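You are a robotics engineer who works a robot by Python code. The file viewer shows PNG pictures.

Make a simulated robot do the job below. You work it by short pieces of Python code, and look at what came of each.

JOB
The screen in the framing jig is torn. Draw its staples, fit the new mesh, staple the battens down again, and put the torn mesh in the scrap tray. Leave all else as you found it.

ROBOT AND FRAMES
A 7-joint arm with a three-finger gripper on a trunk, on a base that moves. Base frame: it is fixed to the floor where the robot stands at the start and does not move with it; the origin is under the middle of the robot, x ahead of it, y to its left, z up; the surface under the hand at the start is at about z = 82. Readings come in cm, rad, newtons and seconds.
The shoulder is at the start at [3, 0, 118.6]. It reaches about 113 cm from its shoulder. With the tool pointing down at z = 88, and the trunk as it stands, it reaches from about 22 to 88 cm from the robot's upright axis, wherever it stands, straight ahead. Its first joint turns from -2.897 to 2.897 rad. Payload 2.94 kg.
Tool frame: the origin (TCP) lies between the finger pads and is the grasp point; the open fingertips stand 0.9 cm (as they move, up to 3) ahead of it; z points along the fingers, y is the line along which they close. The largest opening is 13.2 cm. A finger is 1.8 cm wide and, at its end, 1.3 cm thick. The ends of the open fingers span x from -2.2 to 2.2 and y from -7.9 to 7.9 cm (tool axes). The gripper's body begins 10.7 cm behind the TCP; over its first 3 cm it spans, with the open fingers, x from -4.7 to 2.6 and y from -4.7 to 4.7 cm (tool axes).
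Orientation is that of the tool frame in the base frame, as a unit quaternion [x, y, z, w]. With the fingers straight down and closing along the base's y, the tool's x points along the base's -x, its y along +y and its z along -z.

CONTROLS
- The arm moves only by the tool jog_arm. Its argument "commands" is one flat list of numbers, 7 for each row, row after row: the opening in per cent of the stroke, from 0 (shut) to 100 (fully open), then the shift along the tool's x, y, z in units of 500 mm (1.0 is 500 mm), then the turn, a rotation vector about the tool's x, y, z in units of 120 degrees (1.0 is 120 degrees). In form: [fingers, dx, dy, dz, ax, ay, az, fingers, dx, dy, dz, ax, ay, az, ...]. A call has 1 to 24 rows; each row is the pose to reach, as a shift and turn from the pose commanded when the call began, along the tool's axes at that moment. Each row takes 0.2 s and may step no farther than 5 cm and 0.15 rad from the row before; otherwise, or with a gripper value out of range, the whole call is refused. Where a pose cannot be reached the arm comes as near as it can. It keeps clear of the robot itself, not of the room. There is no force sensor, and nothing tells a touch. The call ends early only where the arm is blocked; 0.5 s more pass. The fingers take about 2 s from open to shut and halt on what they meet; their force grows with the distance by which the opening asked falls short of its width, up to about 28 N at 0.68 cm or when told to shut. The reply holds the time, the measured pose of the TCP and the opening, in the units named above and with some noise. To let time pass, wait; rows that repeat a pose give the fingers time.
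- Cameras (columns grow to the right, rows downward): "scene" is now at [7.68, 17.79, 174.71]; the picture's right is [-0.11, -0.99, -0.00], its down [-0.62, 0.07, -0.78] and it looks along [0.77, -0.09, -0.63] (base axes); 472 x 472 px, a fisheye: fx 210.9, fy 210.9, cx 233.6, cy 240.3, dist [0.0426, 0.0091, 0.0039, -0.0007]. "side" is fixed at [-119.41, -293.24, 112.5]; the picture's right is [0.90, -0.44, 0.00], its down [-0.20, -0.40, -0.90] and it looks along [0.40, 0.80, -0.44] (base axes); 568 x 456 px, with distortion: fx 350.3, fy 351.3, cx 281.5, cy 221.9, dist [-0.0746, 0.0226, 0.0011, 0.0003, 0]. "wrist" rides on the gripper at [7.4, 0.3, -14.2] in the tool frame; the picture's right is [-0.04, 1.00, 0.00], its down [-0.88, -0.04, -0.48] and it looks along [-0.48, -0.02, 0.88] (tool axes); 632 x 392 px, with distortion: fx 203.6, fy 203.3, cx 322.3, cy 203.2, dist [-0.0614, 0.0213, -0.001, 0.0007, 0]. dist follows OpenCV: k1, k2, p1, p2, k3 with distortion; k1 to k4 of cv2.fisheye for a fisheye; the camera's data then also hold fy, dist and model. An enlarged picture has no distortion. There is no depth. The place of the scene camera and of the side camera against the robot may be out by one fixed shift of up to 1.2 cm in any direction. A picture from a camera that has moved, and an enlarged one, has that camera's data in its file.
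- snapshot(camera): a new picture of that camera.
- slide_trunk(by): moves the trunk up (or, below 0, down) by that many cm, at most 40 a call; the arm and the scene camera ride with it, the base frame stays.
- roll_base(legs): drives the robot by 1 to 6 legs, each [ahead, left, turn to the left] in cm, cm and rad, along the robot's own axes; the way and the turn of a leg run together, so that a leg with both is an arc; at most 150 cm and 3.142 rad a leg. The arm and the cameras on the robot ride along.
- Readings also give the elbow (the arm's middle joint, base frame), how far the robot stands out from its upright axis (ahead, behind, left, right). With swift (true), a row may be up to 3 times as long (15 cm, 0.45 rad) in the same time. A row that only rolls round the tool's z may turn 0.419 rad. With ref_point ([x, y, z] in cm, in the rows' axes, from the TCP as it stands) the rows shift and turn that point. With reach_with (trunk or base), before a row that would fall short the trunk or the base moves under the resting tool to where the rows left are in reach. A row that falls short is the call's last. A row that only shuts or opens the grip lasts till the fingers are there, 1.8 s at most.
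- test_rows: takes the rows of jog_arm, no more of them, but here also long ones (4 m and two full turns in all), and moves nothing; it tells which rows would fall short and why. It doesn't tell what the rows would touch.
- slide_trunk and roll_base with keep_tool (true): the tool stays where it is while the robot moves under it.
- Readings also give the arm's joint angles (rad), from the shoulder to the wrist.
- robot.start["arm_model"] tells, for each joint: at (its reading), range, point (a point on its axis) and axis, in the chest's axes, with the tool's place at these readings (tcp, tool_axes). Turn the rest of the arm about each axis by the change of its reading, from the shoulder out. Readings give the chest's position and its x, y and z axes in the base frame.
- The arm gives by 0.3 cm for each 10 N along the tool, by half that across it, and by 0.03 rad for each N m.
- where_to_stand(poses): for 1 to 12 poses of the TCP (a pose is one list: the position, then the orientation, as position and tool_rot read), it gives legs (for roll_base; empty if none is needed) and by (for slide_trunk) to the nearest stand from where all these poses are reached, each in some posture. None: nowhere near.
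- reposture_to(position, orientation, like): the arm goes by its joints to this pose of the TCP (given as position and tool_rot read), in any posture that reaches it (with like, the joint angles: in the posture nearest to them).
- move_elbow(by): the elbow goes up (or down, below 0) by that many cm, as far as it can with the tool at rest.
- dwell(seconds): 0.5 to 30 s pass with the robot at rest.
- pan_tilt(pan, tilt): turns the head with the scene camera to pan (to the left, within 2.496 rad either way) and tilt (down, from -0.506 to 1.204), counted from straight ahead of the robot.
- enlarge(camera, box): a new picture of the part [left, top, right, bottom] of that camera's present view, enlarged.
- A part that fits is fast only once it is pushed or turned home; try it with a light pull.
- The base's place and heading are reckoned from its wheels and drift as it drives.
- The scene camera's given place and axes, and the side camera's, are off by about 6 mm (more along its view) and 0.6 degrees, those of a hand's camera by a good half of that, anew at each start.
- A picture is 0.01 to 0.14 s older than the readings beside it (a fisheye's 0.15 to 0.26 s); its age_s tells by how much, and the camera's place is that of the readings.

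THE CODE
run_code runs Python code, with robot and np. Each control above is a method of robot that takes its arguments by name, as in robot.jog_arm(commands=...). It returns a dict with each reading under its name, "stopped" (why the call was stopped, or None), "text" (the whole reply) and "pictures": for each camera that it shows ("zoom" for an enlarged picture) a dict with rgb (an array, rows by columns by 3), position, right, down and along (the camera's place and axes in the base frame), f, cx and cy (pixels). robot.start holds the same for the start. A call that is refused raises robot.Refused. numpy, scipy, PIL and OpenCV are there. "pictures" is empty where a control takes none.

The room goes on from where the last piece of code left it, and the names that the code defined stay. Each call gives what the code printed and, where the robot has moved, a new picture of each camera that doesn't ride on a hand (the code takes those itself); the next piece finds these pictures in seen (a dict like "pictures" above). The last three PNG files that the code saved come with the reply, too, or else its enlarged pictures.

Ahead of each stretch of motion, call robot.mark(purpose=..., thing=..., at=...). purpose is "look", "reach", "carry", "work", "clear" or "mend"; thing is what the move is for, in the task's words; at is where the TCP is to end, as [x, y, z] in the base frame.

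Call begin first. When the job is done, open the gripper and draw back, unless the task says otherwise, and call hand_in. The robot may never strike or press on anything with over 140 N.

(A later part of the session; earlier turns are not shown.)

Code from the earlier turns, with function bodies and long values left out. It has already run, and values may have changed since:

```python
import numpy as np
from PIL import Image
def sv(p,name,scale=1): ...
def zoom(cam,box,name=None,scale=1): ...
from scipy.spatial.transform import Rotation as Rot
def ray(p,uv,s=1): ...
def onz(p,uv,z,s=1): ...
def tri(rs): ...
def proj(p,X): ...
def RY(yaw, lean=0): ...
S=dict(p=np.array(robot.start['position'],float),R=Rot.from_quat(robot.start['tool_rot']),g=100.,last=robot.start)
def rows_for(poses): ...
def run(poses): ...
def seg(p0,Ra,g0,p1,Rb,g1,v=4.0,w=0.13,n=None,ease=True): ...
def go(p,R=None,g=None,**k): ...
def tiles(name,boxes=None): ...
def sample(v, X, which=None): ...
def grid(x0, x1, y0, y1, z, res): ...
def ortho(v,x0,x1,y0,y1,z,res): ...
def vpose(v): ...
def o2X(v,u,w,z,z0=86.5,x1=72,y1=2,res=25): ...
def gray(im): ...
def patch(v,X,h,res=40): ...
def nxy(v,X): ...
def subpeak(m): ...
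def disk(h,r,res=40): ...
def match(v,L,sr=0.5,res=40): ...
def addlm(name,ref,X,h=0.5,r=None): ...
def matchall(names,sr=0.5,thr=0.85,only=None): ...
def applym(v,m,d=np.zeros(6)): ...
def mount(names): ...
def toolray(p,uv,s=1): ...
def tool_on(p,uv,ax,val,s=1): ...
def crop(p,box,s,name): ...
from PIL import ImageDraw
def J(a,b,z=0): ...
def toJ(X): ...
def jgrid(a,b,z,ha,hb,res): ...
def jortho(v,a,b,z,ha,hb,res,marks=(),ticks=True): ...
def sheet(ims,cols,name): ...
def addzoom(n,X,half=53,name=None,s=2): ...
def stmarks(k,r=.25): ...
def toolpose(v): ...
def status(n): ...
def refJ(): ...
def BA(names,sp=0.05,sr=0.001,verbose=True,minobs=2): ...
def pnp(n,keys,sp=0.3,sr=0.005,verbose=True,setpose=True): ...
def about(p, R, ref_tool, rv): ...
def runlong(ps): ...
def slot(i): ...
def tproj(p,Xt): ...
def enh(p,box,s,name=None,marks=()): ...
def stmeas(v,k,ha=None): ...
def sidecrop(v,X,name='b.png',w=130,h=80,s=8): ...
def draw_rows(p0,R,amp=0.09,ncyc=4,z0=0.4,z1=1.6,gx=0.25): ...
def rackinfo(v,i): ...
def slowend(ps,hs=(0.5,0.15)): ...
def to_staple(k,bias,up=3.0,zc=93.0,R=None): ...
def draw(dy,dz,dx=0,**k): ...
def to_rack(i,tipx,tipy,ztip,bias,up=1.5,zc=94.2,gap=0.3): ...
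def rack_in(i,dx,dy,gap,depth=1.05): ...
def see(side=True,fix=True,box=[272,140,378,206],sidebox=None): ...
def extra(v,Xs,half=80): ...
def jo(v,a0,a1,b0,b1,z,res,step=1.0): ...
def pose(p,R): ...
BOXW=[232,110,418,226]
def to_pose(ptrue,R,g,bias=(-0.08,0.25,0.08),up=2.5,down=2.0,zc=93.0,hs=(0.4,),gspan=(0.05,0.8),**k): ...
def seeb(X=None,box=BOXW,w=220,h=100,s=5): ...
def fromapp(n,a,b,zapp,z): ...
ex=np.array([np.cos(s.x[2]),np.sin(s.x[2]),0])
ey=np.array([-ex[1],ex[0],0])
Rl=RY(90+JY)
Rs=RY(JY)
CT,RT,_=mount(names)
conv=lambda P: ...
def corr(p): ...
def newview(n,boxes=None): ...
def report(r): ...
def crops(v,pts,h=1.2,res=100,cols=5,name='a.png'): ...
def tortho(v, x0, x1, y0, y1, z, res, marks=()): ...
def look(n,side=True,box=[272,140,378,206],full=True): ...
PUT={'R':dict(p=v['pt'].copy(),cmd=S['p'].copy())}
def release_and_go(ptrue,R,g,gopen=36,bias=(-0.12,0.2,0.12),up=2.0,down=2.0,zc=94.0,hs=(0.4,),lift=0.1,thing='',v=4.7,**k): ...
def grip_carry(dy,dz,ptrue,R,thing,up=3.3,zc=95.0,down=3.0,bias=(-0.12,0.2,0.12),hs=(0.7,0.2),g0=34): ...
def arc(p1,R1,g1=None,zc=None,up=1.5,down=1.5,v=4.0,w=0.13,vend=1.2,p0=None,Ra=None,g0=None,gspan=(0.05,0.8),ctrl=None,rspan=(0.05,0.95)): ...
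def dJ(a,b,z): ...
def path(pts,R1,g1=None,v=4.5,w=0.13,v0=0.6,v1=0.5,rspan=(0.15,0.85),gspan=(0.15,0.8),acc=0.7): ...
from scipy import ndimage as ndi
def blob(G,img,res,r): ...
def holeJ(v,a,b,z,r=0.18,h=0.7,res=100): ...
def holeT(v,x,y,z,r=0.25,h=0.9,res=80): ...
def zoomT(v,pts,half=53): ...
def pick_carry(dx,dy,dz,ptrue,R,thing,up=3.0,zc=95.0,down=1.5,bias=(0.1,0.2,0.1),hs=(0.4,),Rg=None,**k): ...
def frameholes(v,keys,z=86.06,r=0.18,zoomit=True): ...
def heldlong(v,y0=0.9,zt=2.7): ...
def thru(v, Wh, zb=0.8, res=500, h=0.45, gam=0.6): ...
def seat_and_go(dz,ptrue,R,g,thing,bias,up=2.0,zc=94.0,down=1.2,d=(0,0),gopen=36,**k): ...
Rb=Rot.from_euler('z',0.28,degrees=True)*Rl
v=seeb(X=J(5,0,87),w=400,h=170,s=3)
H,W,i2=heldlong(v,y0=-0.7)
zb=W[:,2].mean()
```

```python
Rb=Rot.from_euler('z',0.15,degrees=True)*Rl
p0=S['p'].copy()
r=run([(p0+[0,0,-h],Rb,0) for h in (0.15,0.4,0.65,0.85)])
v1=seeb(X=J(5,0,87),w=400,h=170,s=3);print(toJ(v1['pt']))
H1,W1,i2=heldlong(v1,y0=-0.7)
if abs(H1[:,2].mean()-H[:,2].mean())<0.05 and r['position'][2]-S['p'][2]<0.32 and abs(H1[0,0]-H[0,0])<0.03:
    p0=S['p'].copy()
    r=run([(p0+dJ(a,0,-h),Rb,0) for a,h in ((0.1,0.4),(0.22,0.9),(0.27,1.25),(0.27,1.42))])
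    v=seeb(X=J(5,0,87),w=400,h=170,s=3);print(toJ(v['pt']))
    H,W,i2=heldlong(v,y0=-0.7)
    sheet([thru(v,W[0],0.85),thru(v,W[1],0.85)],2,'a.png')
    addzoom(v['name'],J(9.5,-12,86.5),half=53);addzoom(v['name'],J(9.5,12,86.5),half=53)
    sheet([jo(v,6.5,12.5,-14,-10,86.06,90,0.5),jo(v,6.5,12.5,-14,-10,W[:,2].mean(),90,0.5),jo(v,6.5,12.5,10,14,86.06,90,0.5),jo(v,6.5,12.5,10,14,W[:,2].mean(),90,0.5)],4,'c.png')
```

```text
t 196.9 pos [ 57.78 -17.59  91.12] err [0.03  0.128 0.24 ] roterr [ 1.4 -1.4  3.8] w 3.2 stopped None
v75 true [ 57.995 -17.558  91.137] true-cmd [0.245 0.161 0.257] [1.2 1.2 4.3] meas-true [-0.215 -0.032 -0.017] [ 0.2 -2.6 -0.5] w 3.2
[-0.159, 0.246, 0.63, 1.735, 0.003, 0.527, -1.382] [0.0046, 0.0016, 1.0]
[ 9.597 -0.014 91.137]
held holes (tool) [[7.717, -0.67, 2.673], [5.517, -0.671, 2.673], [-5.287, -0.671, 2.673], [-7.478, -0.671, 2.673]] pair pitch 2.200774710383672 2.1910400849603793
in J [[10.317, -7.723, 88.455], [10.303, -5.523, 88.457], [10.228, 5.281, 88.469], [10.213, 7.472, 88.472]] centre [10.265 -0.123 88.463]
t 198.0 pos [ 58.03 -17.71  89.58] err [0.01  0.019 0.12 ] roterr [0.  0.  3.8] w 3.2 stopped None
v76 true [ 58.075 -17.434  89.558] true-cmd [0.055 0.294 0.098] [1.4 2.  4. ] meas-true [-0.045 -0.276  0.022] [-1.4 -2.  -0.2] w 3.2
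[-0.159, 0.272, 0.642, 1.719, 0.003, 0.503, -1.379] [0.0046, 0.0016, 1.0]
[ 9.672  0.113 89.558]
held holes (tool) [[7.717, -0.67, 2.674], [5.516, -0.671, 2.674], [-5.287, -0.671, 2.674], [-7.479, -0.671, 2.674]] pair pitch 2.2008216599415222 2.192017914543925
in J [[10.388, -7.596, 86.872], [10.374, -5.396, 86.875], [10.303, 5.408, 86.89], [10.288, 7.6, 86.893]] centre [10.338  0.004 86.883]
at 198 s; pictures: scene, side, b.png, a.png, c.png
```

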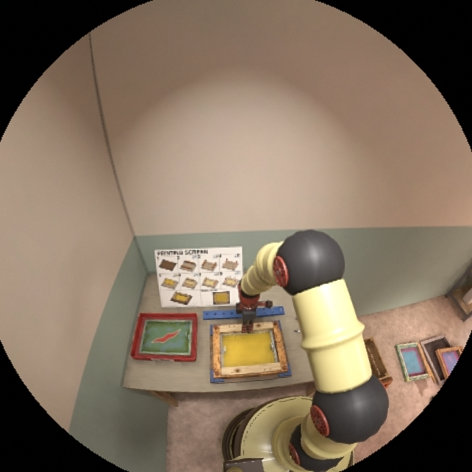

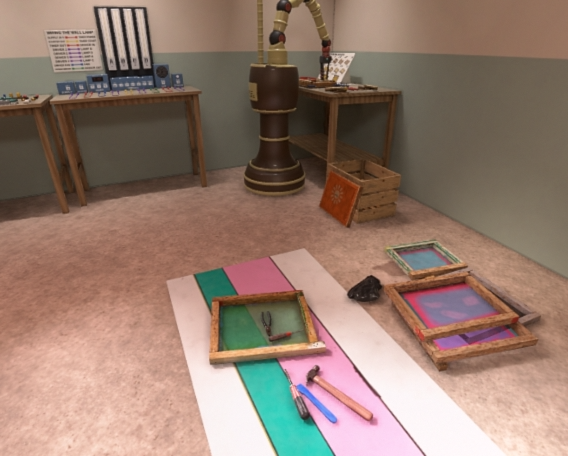

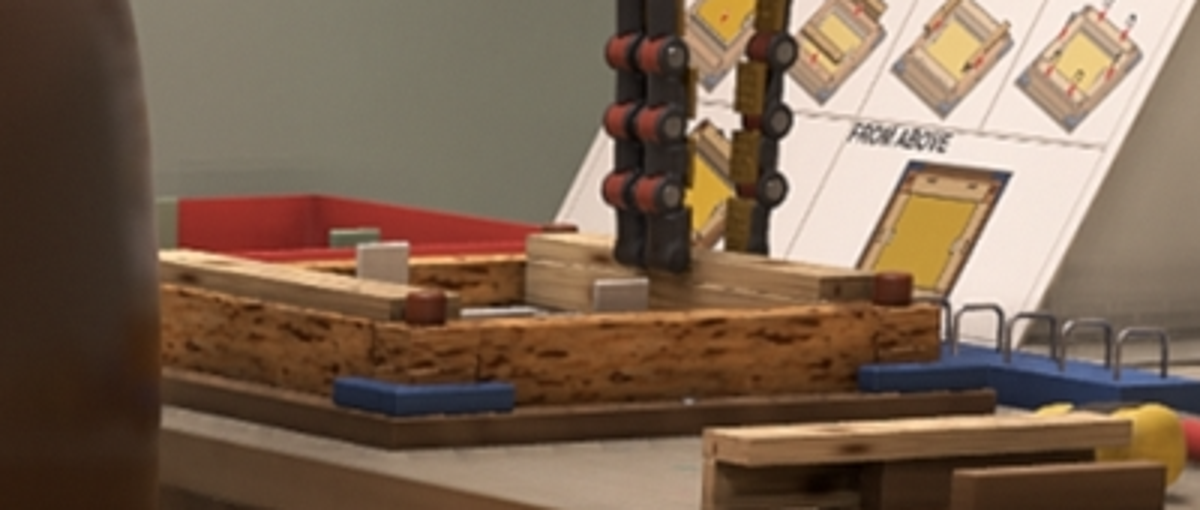

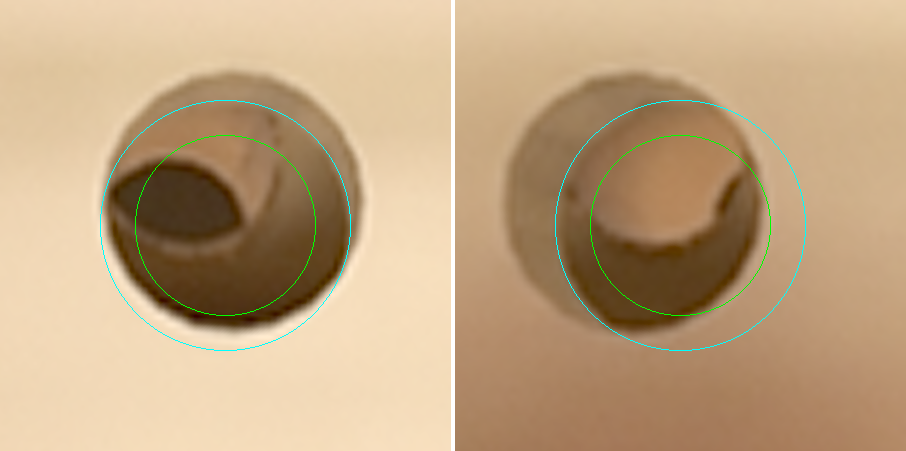

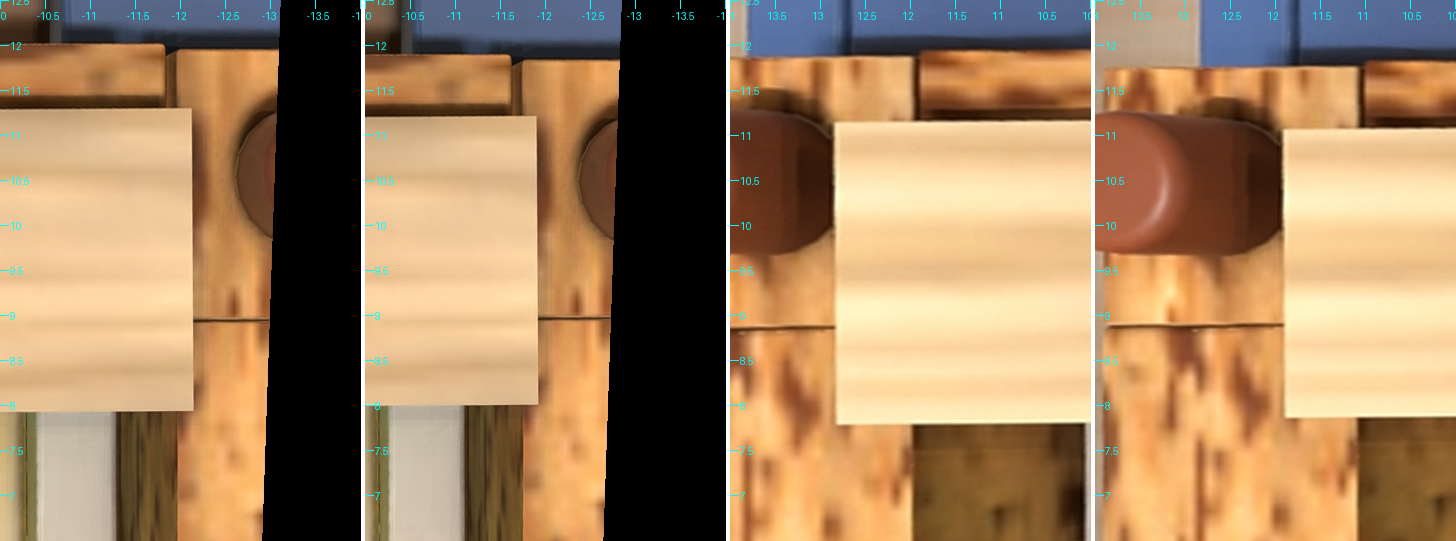

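```python
Rb=Rot.from_euler('z',-0.05,degrees=True)*Rl
p0=S['p']+dJ(0.15,0.05,0)
r=run([(p0,Rb,0),(p0+[0,0,-0.03],Rb,0)])
v=see(box=BOXW);print(toJ(v['pt']))
H,W,i2=heldlong(v,y0=-0.7)
sheet([thru(v,W[0],0.85),thru(v,W[1],0.85)],2,'a.png')
addzoom(v['name'],J(9.5,-12,86.5),half=53);addzoom(v['name'],J(9.5,12,86.5),half=53)
sheet([jo(v,6.5,12.5,-14,-10,86.06,90,0.5),jo(v,6.5,12.5,-14,-10,W[:,2].mean(),90,0.5),jo(v,6.5,12.5,10,14,86.06,90,0.5),jo(v,6.5,12.5,10,14,W[:,2].mean(),90,0.5)],4,'c.png')
```

```text
t 198.5 pos [ 58.22 -17.38  89.49] err [0.048 0.304 0.06 ] roterr [ 0.1  2.8 -4. ] w 3.2 stopped None
v77 true [ 58.346 -17.442  89.451] true-cmd [0.174 0.242 0.021] [-0.7  3.2 -1.8] meas-true [-0.126  0.062  0.039] [ 0.8 -0.4 -2.2] w 3.2
[-0.161, 0.278, 0.639, 1.714, 0.002, 0.51, -1.368] [0.0046, 0.0017, 1.0]
[ 9.943  0.115 89.451]
held holes (tool) [[7.717, -0.67, 2.674], [5.516, -0.672, 2.674], [-5.288, -0.671, 2.674], [-7.479, -0.671, 2.674]] pair pitch 2.200830727674888 2.1916713074607888
in J [[10.585, -7.606, 86.782], [10.592, -5.405, 86.78], [10.62, 5.399, 86.771], [10.625, 7.59, 86.769]] centre [10.605 -0.005 86.776]
at 199 s; pictures: scene, side, a.png, c.png
```

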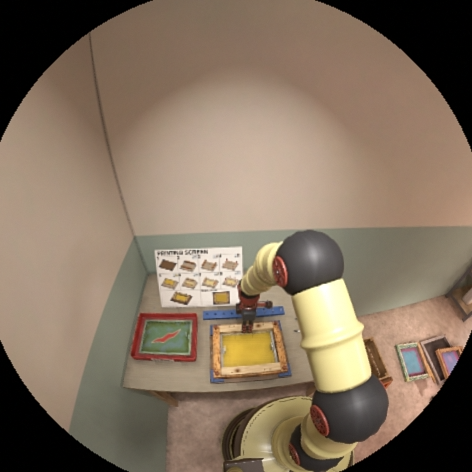

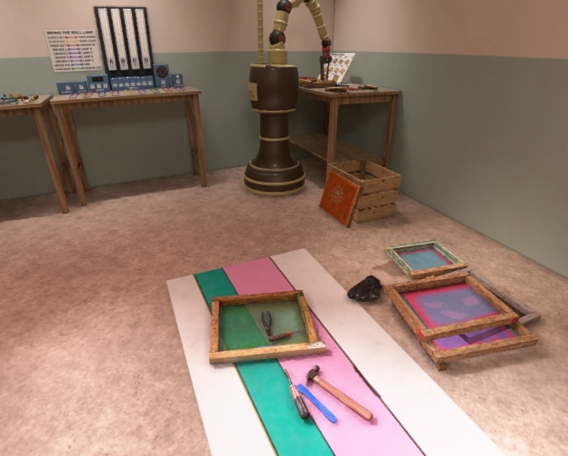

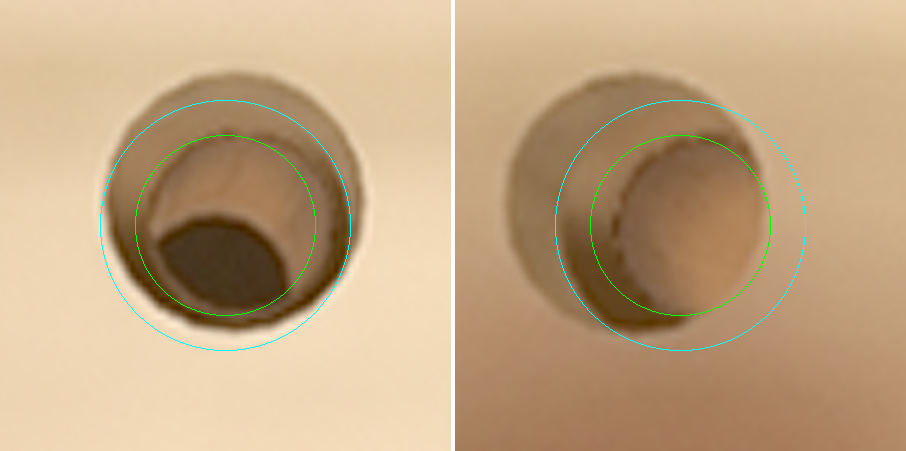

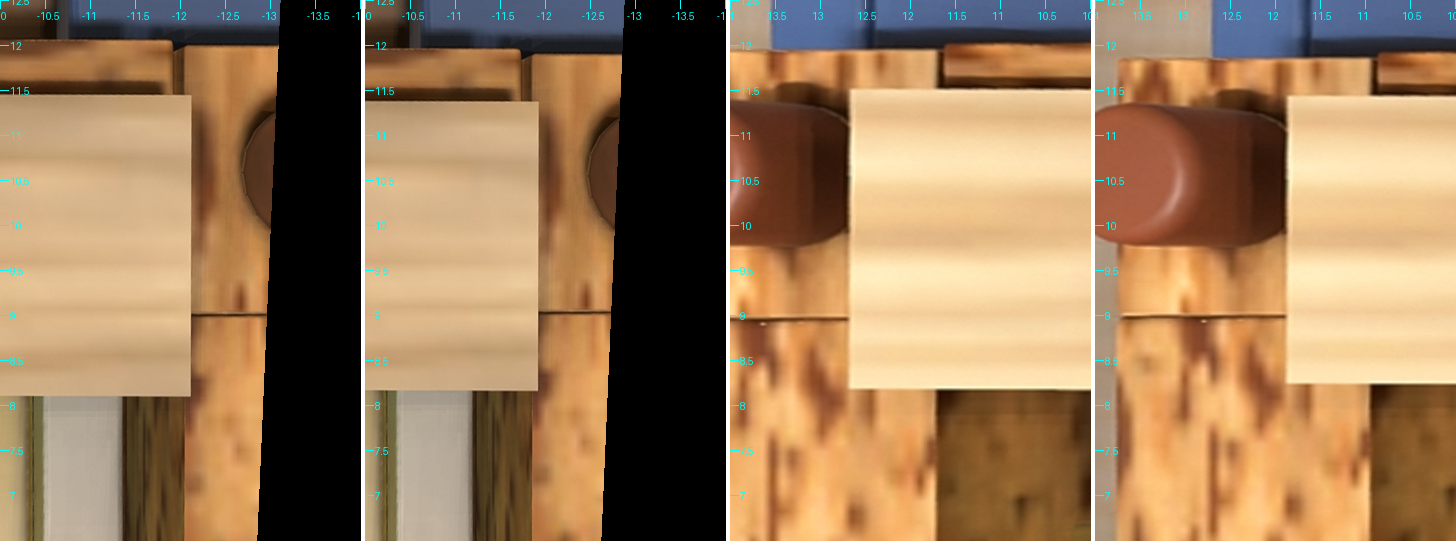

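```python
Rb=Rot.from_euler('z',0.07,degrees=True)*Rl
p0=S['p']+dJ(-0.02,-0.02,-0.13)
run([(p0+[0,0,0.08],Rb,0),(p0,Rb,0)])
robot.mark(purpose='clear',thing='far long batten',at=[float(x) for x in p0+[0,0,1.5]])
run([(p0,Rb,36)])
v=see(box=BOXW,side=False);H,W,i2=heldlong(v,y0=-0.7)
addzoom(v['name'],J(9.5,-12,86.5),half=53);addzoom(v['name'],J(9.5,12,86.5),half=53)
im1=[thru(v,W[0],0.8),thru(v,W[1],0.8)];im2=[jo(v,7.5,12.5,-14,-10,W[:,2].mean()-0.8,90,0.5),jo(v,7.5,12.5,10,14,W[:,2].mean()-0.8,90,0.5)]
robot.mark(purpose='reach',thing='left short batten',at=[float(x) for x in PUT['L']['p']])
r=to_pose(PUT['L']['p']+[0,0,1.3],Rl,36,bias=(0.05,0.15,0.2),up=1.5,down=1.2,zc=93.0,hs=(0.4,),v=4.7)
v=see(box=BOXW);print(toJ(v['pt']));sv(v['full'],'c.png',2)
sheet(im1+im2,4,'b.png')
```

```text
t 199.1 pos [ 58.24 -17.54  89.42] err [0.089 0.163 0.12 ] roterr [ 2.9  2.8 -3.3] w 3.2 stopped None
t 200.1 pos [ 57.94 -17.54  89.44] err [-0.211  0.163  0.14 ] roterr [ 0.1  2.8 -6.1] w 4.76 stopped None
v78 true [ 58.307 -17.432  89.482] true-cmd [0.156 0.271 0.182] [ 3.5  2.7 -4.5] meas-true [-0.367 -0.108 -0.042] [-3.4  0.1 -1.6] w 4.76
[-0.159, 0.279, 0.642, 1.714, 0.007, 0.504, -1.375] [0.0044, 0.0016, 1.0]
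held holes (tool) [[7.713, -0.699, 2.505], [5.515, -0.697, 2.505], [-5.29, -0.699, 2.505], [-7.482, -0.7, 2.505]] pair pitch 2.198292707108198 2.1924476604752314
in J [[10.571, -7.583, 86.95], [10.576, -5.385, 86.957], [10.613, 5.42, 86.993], [10.621, 7.612, 87.001]] centre [10.595  0.016 86.975]
13
t 203.7 pos [ 75.75 -53.41  88.57] err [-0.195  0.042 -0.018] roterr [ 1.4  1.4 -4.9] w 4.76 stopped None
v79 true [ 75.976 -53.358  88.709] true-cmd [0.031 0.094 0.122] [ 3.   2.5 -2.7] meas-true [-0.226 -0.052 -0.139] [-1.6 -1.1 -2.2] w 4.76
[0.391, 0.789, 0.391, 1.087, 0.005, 0.871, -1.922] [0.0061, -0.0013, 1.0]
[ 28.91  -35.113  88.709]
at 204 s; pictures: scene, side, a.png, c.png, b.png
```

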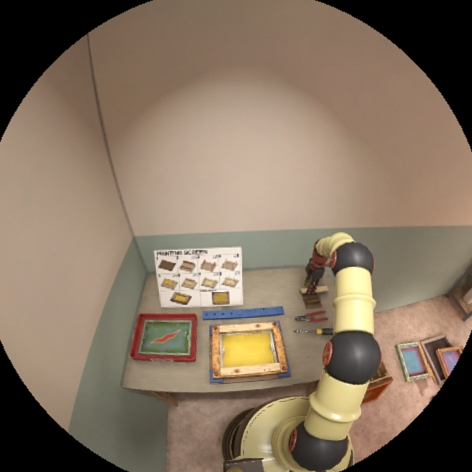

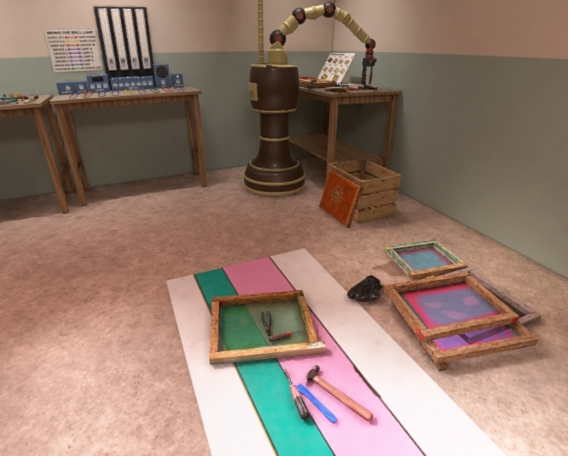

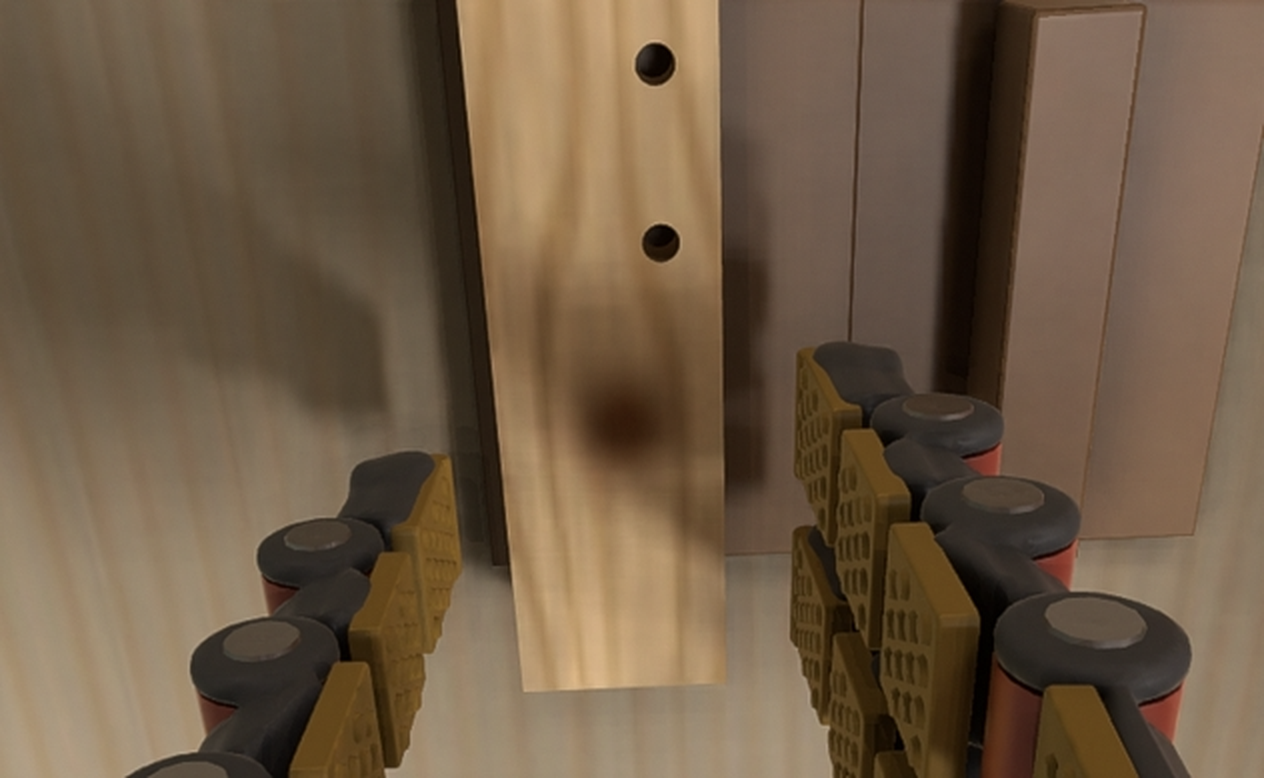

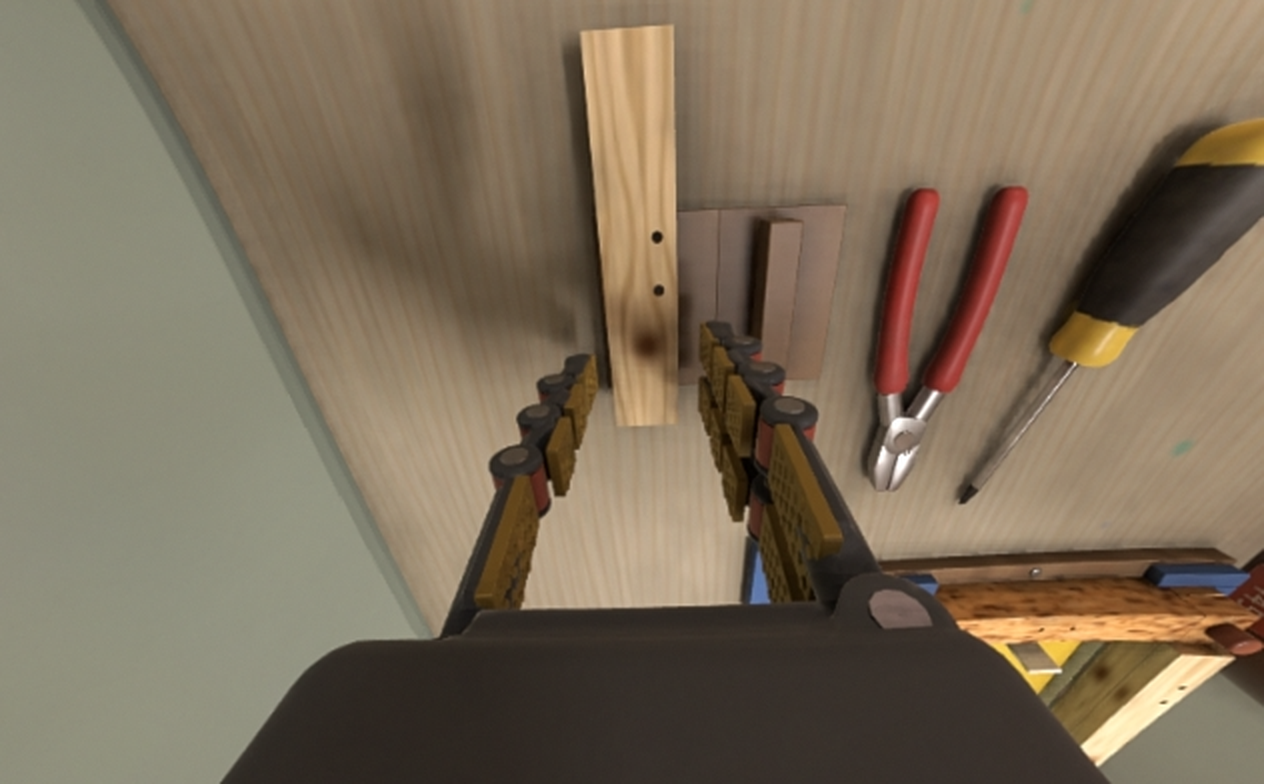

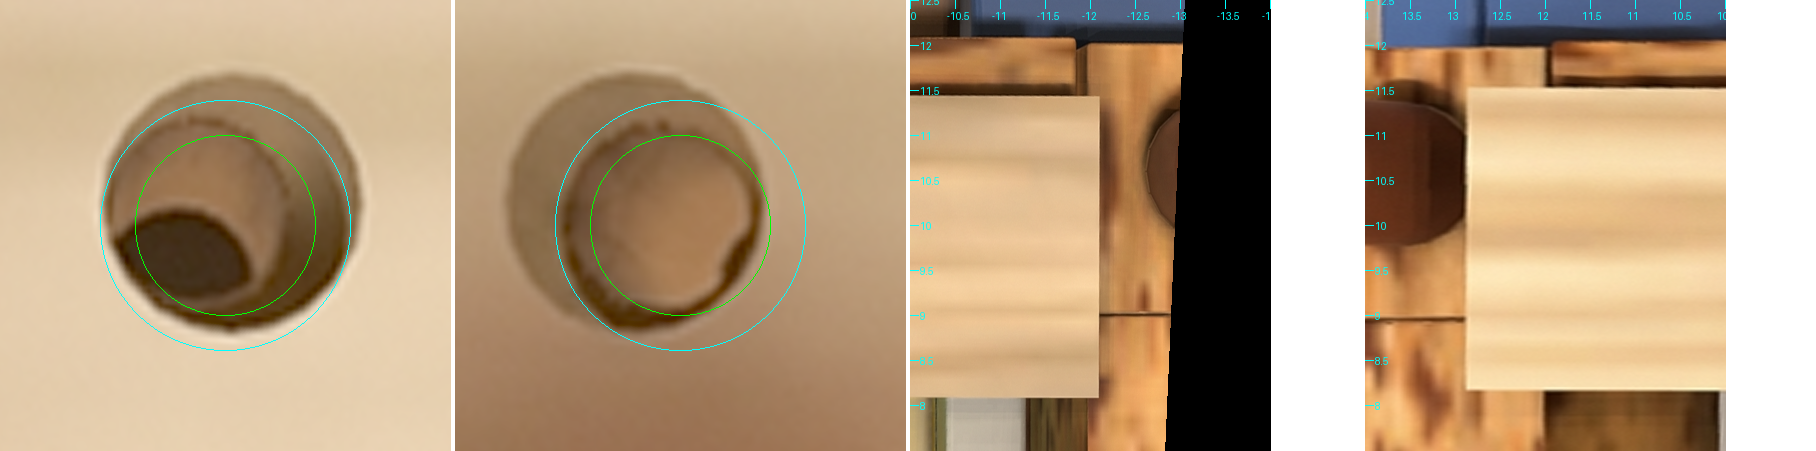

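```python
def edgeT(v,x0,x1,y0,y1,z,axis,res=100):
    # strongest straight edge across `axis` (0: tool x, 1: tool y) in a patch on the tool plane z
    pt,Rt=toolpose(v);xs=np.arange(x0,x1,1/res);ys=np.arange(y0,y1,1/res)
    T=np.zeros((len(xs),len(ys),3));T[...,0]=xs[:,None];T[...,1]=ys[None];T[...,2]=z
    im=sample(v,pt+T@Rt.as_matrix().T)[0].astype(float).mean(1-axis)
    g=np.linalg.norm(ndi.gaussian_filter1d(im,1.5,axis=0,order=1),axis=1);i=int(np.argmax(g[3:-3]))+3
    s=i+0.5*(g[i-1]-g[i+1])/(g[i-1]-2*g[i]+g[i+1])
    return (xs if axis==0 else ys)[0]+s/res
def heldshort(v,xc,yh,zt,yc=0.12):
    zoomT(v,[(xc,yh,zt),(xc+7.5,yc,zt),(xc-7.5,yc,zt)])
    h1=holeT(v,xc+1.1,yh,zt)[0];h2=holeT(v,xc-1.1,yh,zt)[0]
    xc=(h1[0]+h2[0])/2;yc=(h1[1]+h2[1])/2-0.8*np.sign(yh-yc)
    xe=[edgeT(v,xc+s*7.95-0.35,xc+s*7.95+0.35,yc-0.9,yc+0.9,zt,0) for s in(1,-1)]
    ye=[[edgeT(v,xc+s*7.2-0.5,xc+s*7.2+0.5,yc+t*1.6-0.3,yc+t*1.6+0.3,zt,1) for t in(1,-1)] for s in(1,-1)]
    print('holes',h1,h2,'ends',np.round(xe,3),'len',round(xe[0]-xe[1],3),'edges',np.round(ye,3).tolist())
    k=15.9/(xe[0]-xe[1]);H=CT+(np.array([h1,h2])-CT)*k
    yaw=np.degrees((np.mean(ye[0])-np.mean(ye[1]))/14.4)
    W=np.array([toJ(v['pt']+v['Rt'].apply(h)) for h in H])
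    dv=v['Rt'].apply([1,np.radians(yaw),0]);yj=(np.degrees(np.arctan2(dv@ey,dv@ex))+45)%90-45
    print('tool',np.round(H,3).tolist(),'dy/dx deg',round(yaw,2),'J',np.round(W,3).tolist(),'centre',W.mean(0),'yawJ',round(yj,2))
    return H,W
H,W=heldshort(v,4.4,0.75,3.8,yc=-0.05)
```

```text
holes [5.631 0.75  3.8  ] [3.426 0.767 3.8  ] ends [12.508 -3.447] len 15.955 edges [[1.508, -1.707], [1.612, -1.589]]
tool [[5.637, 0.748, 3.737], [3.44, 0.765, 3.737]] dy/dx deg -0.44 J [[28.137, -40.737, 84.958], [28.126, -38.54, 84.964]] centre [ 28.131 -39.639  84.961] yawJ 0.29
at 204 s; pictures: 1056_zoom.png, 1057_zoom.png, 1058_zoom.png
```

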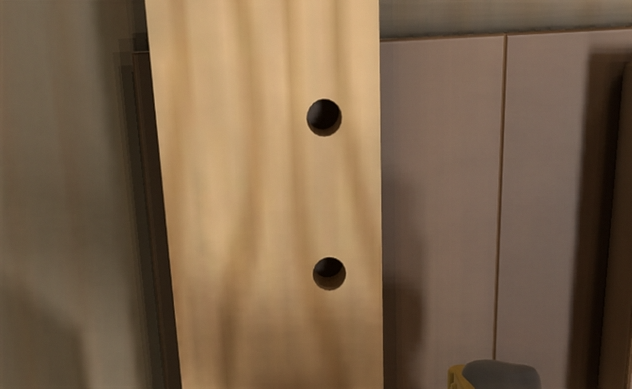

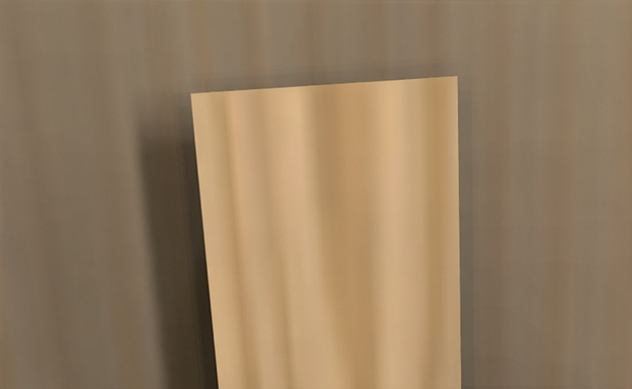

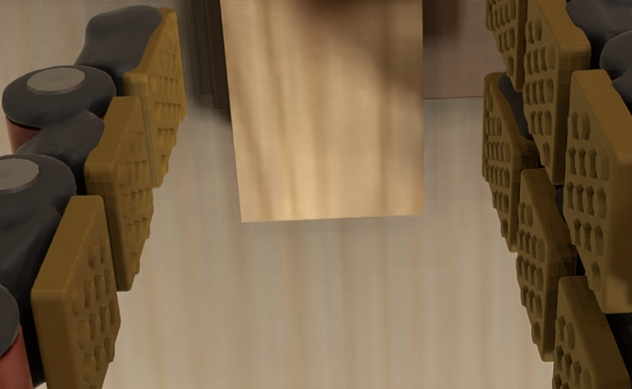

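```python
Rb=Rot.from_euler('z',0.1,degrees=True)*Rs
vg=pick_carry(1.24,-0.13,-1.04,J(3.22,12.27,92.7),Rb,'left short batten',bias=(-0.05,0.2,0.15),zc=95.5,Rg=Rot.from_euler('z',0.3,degrees=True)*Rl)
v=seeb(X=J(0,10,88),w=400,h=170,s=3);print(toJ(v['pt']));sv(v['full'],'c.png',2)
H,W=heldshort(v,3.3,0.925,2.7)
fo,i3=frameholes(v,['NR1','NR2','NL1','NL2','FR1','FR2','FL1','FL2'],z=86.88,r=0.25)
fo,i1=frameholes(v,['R1','R2'])
sheet(i3+i1,5,'a.png')
```

```text
t 206.3 pos [ 76.03 -54.56  87.57] err [0.002 0.136 0.022] roterr [1.4 1.4 1.2] w 3.21 stopped None
v80 true [ 76.093 -54.495  87.626] true-cmd [0.064 0.201 0.078] [2.8 5.7 1.3] meas-true [-0.063 -0.065 -0.056] [-1.3 -4.3 -0. ] w 3.21
[0.405, 0.819, 0.384, 1.063, 0.002, 0.874, -1.943] [0.0062, -0.0016, 1.0]
20
t 211.3 pos [52.16 -5.12 92.66] err [0.026 0.123 0.11 ] roterr [-3.9  4.1 -2.2] w 3.21 stopped None
v81 pnp d [-0.073  0.037  0.   ] [ 0.396  0.362 -0.923] n 6 rms 0.1
v81 true [52.088 -5.034 92.646] true-cmd [-0.046  0.209  0.096] [-2.4  2.  -2.4] meas-true [ 0.072 -0.086  0.014] [-1.5  2.1  0.2] w 3.21
[-0.438, 0.18, 0.648, 1.77, -0.003, 0.545, 0.48] [0.004, 0.0024, 1.0]
[ 3.224 12.279 92.646]
holes [4.59  0.927 2.7  ] [2.397 0.926 2.7  ] ends [11.441 -4.426] len 15.868 edges [[1.727, -1.475], [1.946, -1.463]]
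tool [[4.584, 0.928, 2.735], [2.386, 0.927, 2.735]] dy/dx deg -0.46 J [[-1.365, 13.203, 89.918], [0.833, 13.201, 89.914]] centre [-0.266 13.202 89.916] yawJ 0.43
NR1 [-10.47   -7.476] off [0.03  0.124] 0.49 150
NR2 [-10.478  -5.29 ] off [0.022 0.11 ] 0.49 151
NL1 [-10.518   5.452] off [-0.018  0.052] 0.49 95
NL2 [-10.525   7.642] off [-0.025  0.042] 0.49 139
FR1 [10.49  -7.545] off [-0.01   0.055] 0.48 164
FR2 [10.499 -5.355] off [-0.001  0.045] 0.49 126
FL1 [10.522  5.42 ] off [0.022 0.02 ] 0.51 24
FL2 [10.858  7.645] off [0.358 0.045] 0.35 28
R1 [ -1.104 -13.249] off [-0.004  0.251] 0.36 183
R2 [  1.073 -13.255] off [-0.027  0.245] 0.36 185
at 211 s; pictures: scene, side, b.png, c.png, a.png
```

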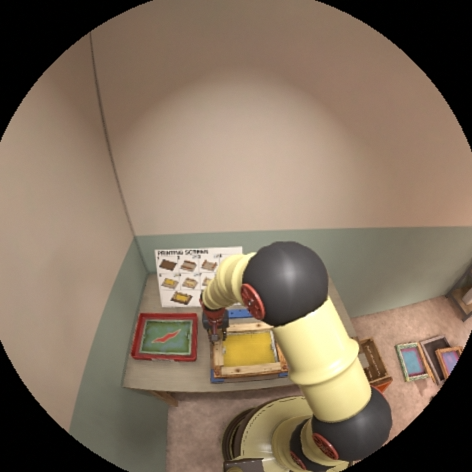

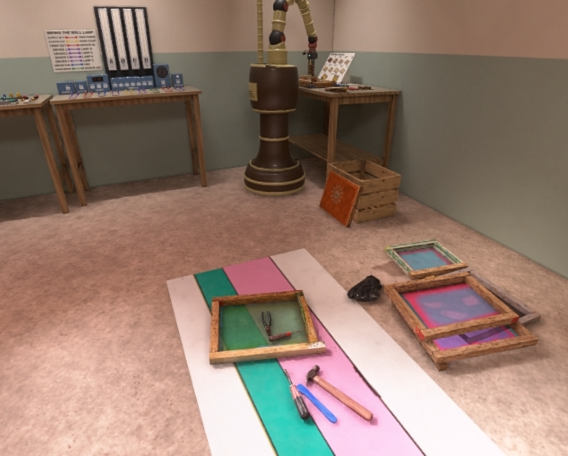

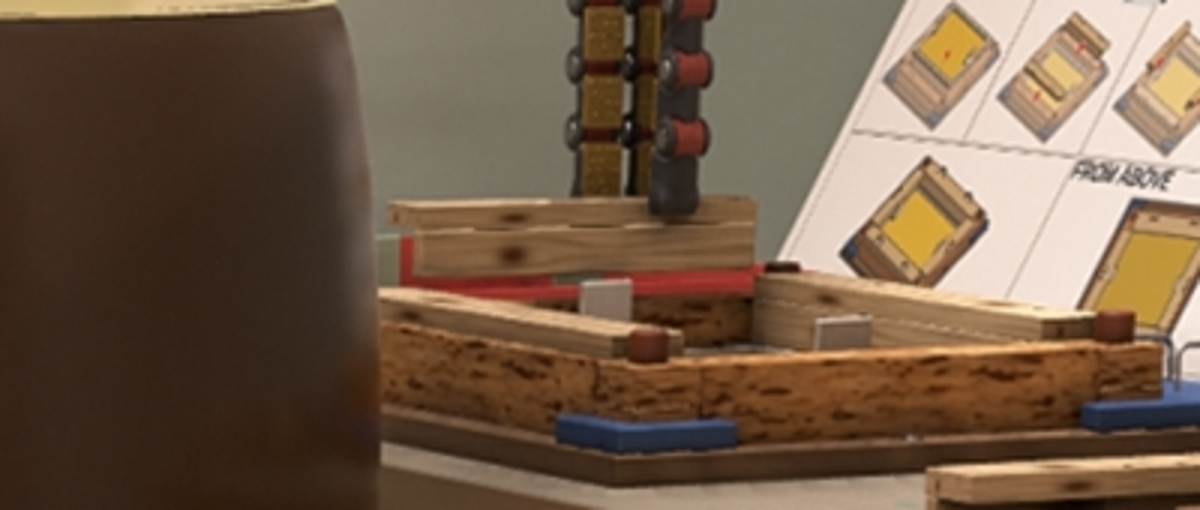

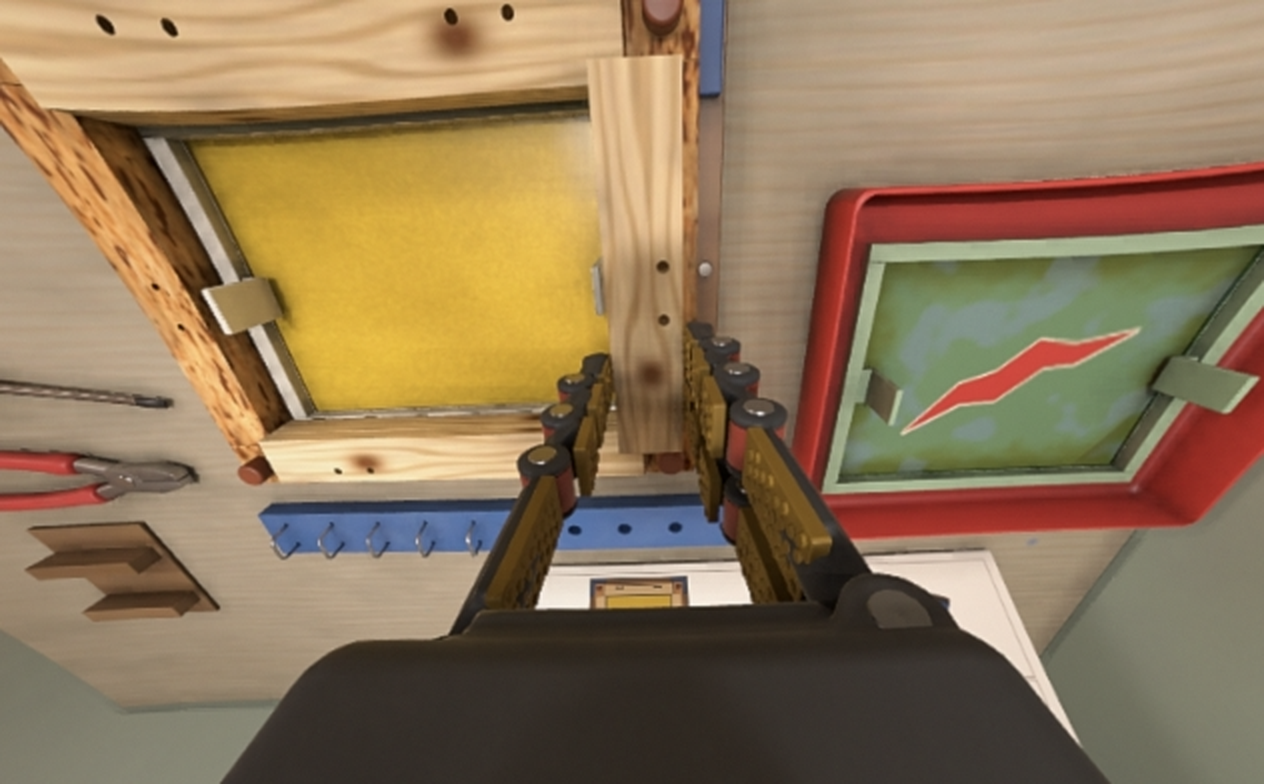

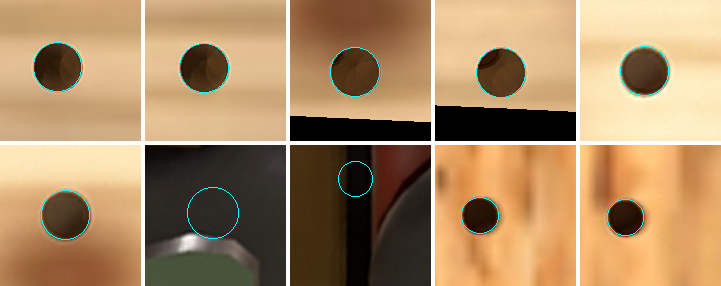

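```python
p0=S['p']+dJ(0.28,0,0)
r=run([(p0+[0,0,-h],Rb,0) for h in (0.0,0.15,0.45,0.75,0.95)])
v=seeb(X=J(0,10,88),w=400,h=170,s=3);print(toJ(v['pt']))
H1,W1=heldshort(v,3.5,0.925,2.7)
fo,i3=frameholes(v,['NR1','NR2','NL1','NL2','FR1','FR2'],z=86.86,r=0.25)
sheet([jo(v,-10,-6,8,16,86.8,90,0.5),jo(v,-10,-6,8,16,W1[0,2],90,0.5),jo(v,6,10,8,16,86.8,90,0.5),jo(v,6,10,8,16,W1[0,2],90,0.5)],2,'a.png')
```

```text
t 212.5 pos [52.47 -5.13 91.7 ] err [0.056 0.124 0.1  ] roterr [-5.9  4.1 -2.2] w 3.21 stopped None
v82 pnp d [-0.052  0.042 -0.039] [0.303 0.471 0.089] n 3 rms 0.07
v82 true [52.36  -5.129 91.697] true-cmd [-0.054  0.125  0.097] [-3.2  2.  -0.9] meas-true [ 0.11  -0.001  0.003] [-2.8  2.1 -1.3] w 3.21
[-0.435, 0.197, 0.654, 1.759, -0.003, 0.529, 0.476] [0.0041, 0.0026, 1.0]
[ 3.499 12.194 91.697]
holes [4.59  0.926 2.7  ] [2.4   0.926 2.7  ] ends [11.441 -4.425] len 15.866 edges [[1.725, -1.476], [1.728, -1.674]]
tool [[4.584, 0.928, 2.737], [2.389, 0.928, 2.737]] dy/dx deg 0.39 J [[-1.091, 13.109, 88.966], [1.104, 13.111, 88.962]] centre [ 0.006 13.11  88.964] yawJ -0.34
NR1 [-10.45  -7.52] off [0.05 0.08] 0.49 148
NR2 [-10.461  -5.333] off [0.039 0.067] 0.49 148
code92:16: RuntimeWarning: invalid value encountered in divide
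  E=c[:,None]+np.array([np.sin(th),np.cos(th)])*rr[i];wt=np.clip(dg.max(1),0,None);wt=np.sqrt(wt/wt.max())
Traceback (most recent call last):
  File "code105", line 5, in <module>
    fo,i3=frameholes(v,['NR1','NR2','NL1','NL2','FR1','FR2'],z=86.86,r=0.25)
          ~~~~~~~~~~^^^^^^^^^^^^^^^^^^^^^^^^^^^^^^^^^^^^^^^^^^^^^^^^^^^^^^^^
  File "code94", line 9, in frameholes
    X,d,s,I=holeJ(v,*FH[k],z,r=r);out[k]=X[:2];ims.append(I);print(k,np.round(X[:2],3),'off',np.round(X[:2]-FH[k],3),round(d,2),round(s))
            ~~~~~^^^^^^^^^^^^^^^^
  File "code92", line 22, in holeJ
    G=jgrid(a,b,z,h,h,res);im=sample(v,G)[0];X,d,s,c=blob(G,im,res,r)
                                                     ~~~~^^^^^^^^^^^^
  File "code92", line 18, in blob
    x=least_squares(f,[c[0],c[1],r*res],loss='cauchy',f_scale=0.01*res).x;c=x[:2]
      ~~~~~~~~~~~~~^^^^^^^^^^^^^^^^^^^^^^^^^^^^^^^^^^^^^^^^^^^^^^^^^^^^
ValueError: Residuals are not finite in the initial point.
at 213 s; pictures: scene, side, a.png, b.png
```

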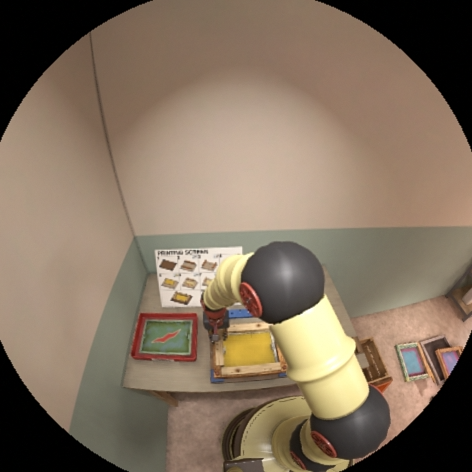

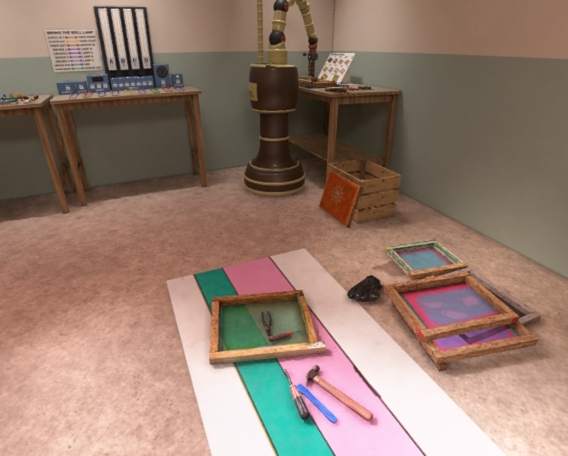

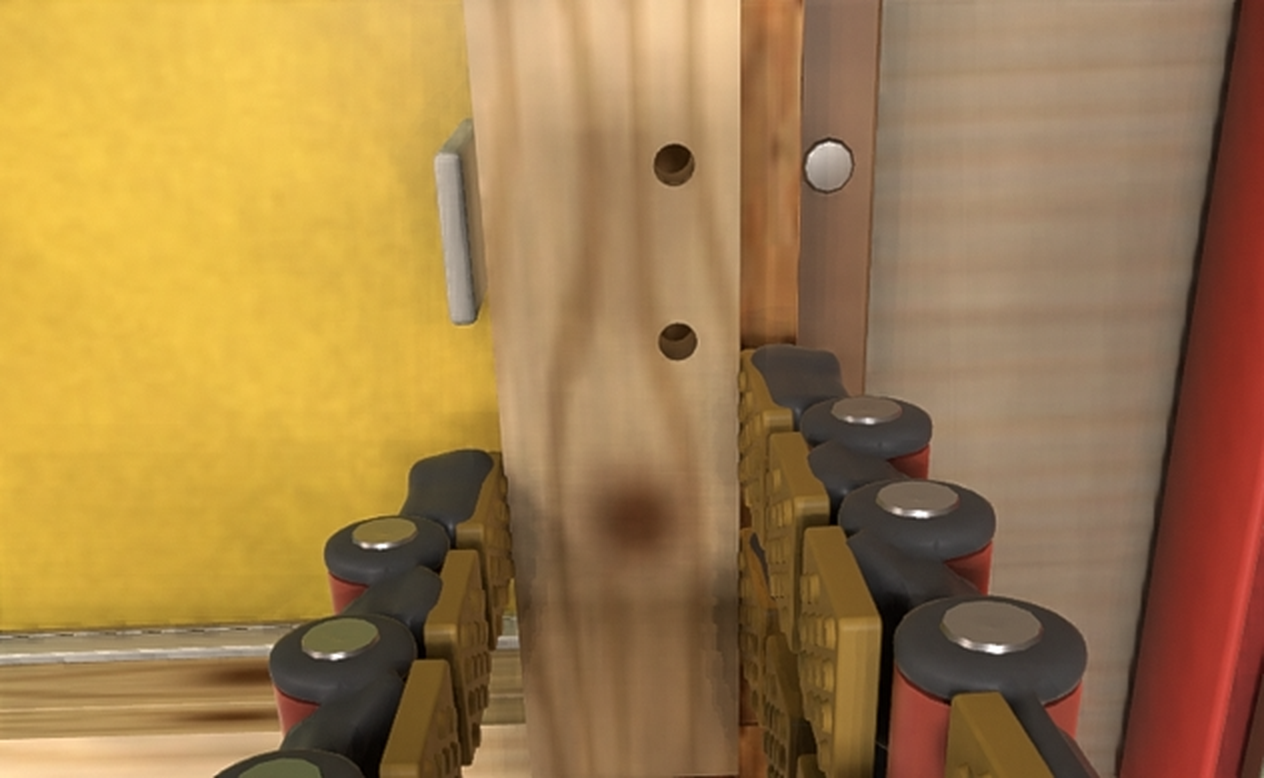

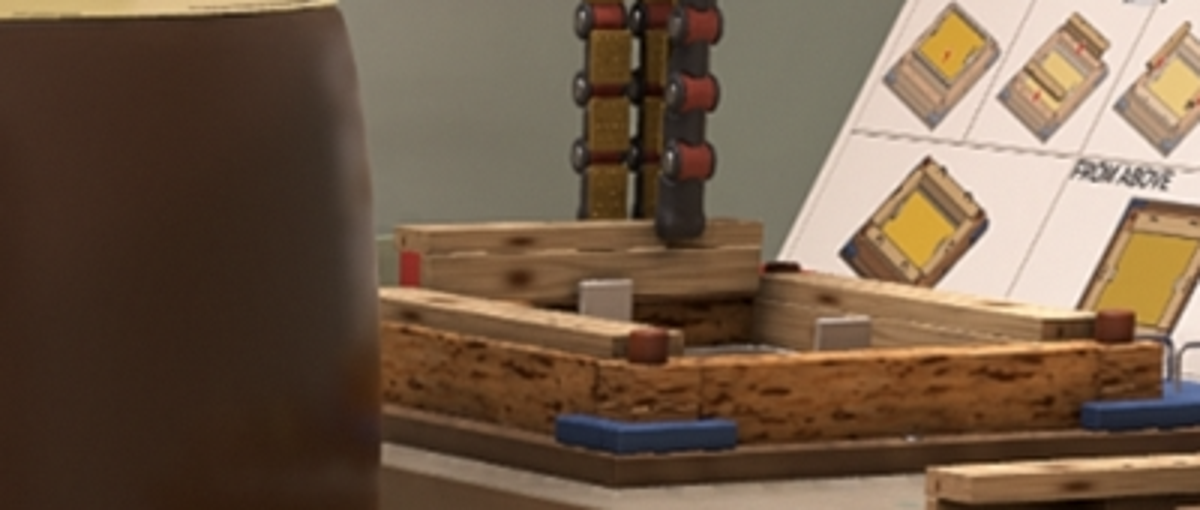

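```python
zf=v['pt'][2]-86.0
ye=edgeT(v,2.5,5,2.3,3.3,zf,1);bo=toJ(v['pt']+v['Rt'].apply([3.5,ye,zf]))[1];print('outer edge b',bo)
db=bo-1.5-W1[:,1].mean();print(db)
assert 0.2<db<0.55
p0=S['p'].copy()
r=run([(p0+dJ(0,b*db,-h),Rb,0) for b,h in ((0.15,0.5),(0.55,1.1),(0.95,1.6),(1,1.9),(1,2.02))])
v=seeb(X=J(0,10,88),w=400,h=170,s=3);print(toJ(v['pt']))
H,W=heldshort(v,3.5,0.925,2.7)
sheet([thru(v,W[0],0.87),thru(v,W[1],0.87)],2,'a.png')
zf=H[0,2]+0.87
for x in (3.5,8): ye=edgeT(v,x-1,x+1,2.0,3.0,zf,1);print('outer edge y',ye,'hole off y',ye-1.5-H[0,1])
```

```text
outer edge b 15.015542759174616
0.4053452408946523
t 213.7 pos [52.45 -4.58 89.87] err [0.021 0.268 0.29 ] roterr [-5.9  4.1 -0.2] w 3.21 stopped None
v83 true [52.391 -4.682 89.712] true-cmd [-0.038  0.167  0.132] [-5.2  2.9  0.3] meas-true [0.059 0.102 0.158] [-0.7  1.3 -0.5] w 3.21
[-0.443, 0.234, 0.67, 1.74, -0.005, 0.499, 0.487] [0.0041, 0.0024, 1.0]
[ 3.513 12.643 89.712]
holes [4.588 0.926 2.7  ] [2.393 0.927 2.7  ] ends [11.439 -4.428] len 15.867 edges [[1.726, -1.476], [1.727, -1.466]]
tool [[4.583, 0.928, 2.736], [2.383, 0.929, 2.736]] dy/dx deg -0.02 J [[-1.078, 13.546, 86.984], [1.121, 13.552, 86.978]] centre [ 0.022 13.549 86.981] yawJ 0.14
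outer edge y 2.3182961782684095 hole off y -0.10940452093700948
outer edge y 2.2840368319615654 hole off y -0.1436638672438536
at 214 s; pictures: scene, side, b.png, a.png
```

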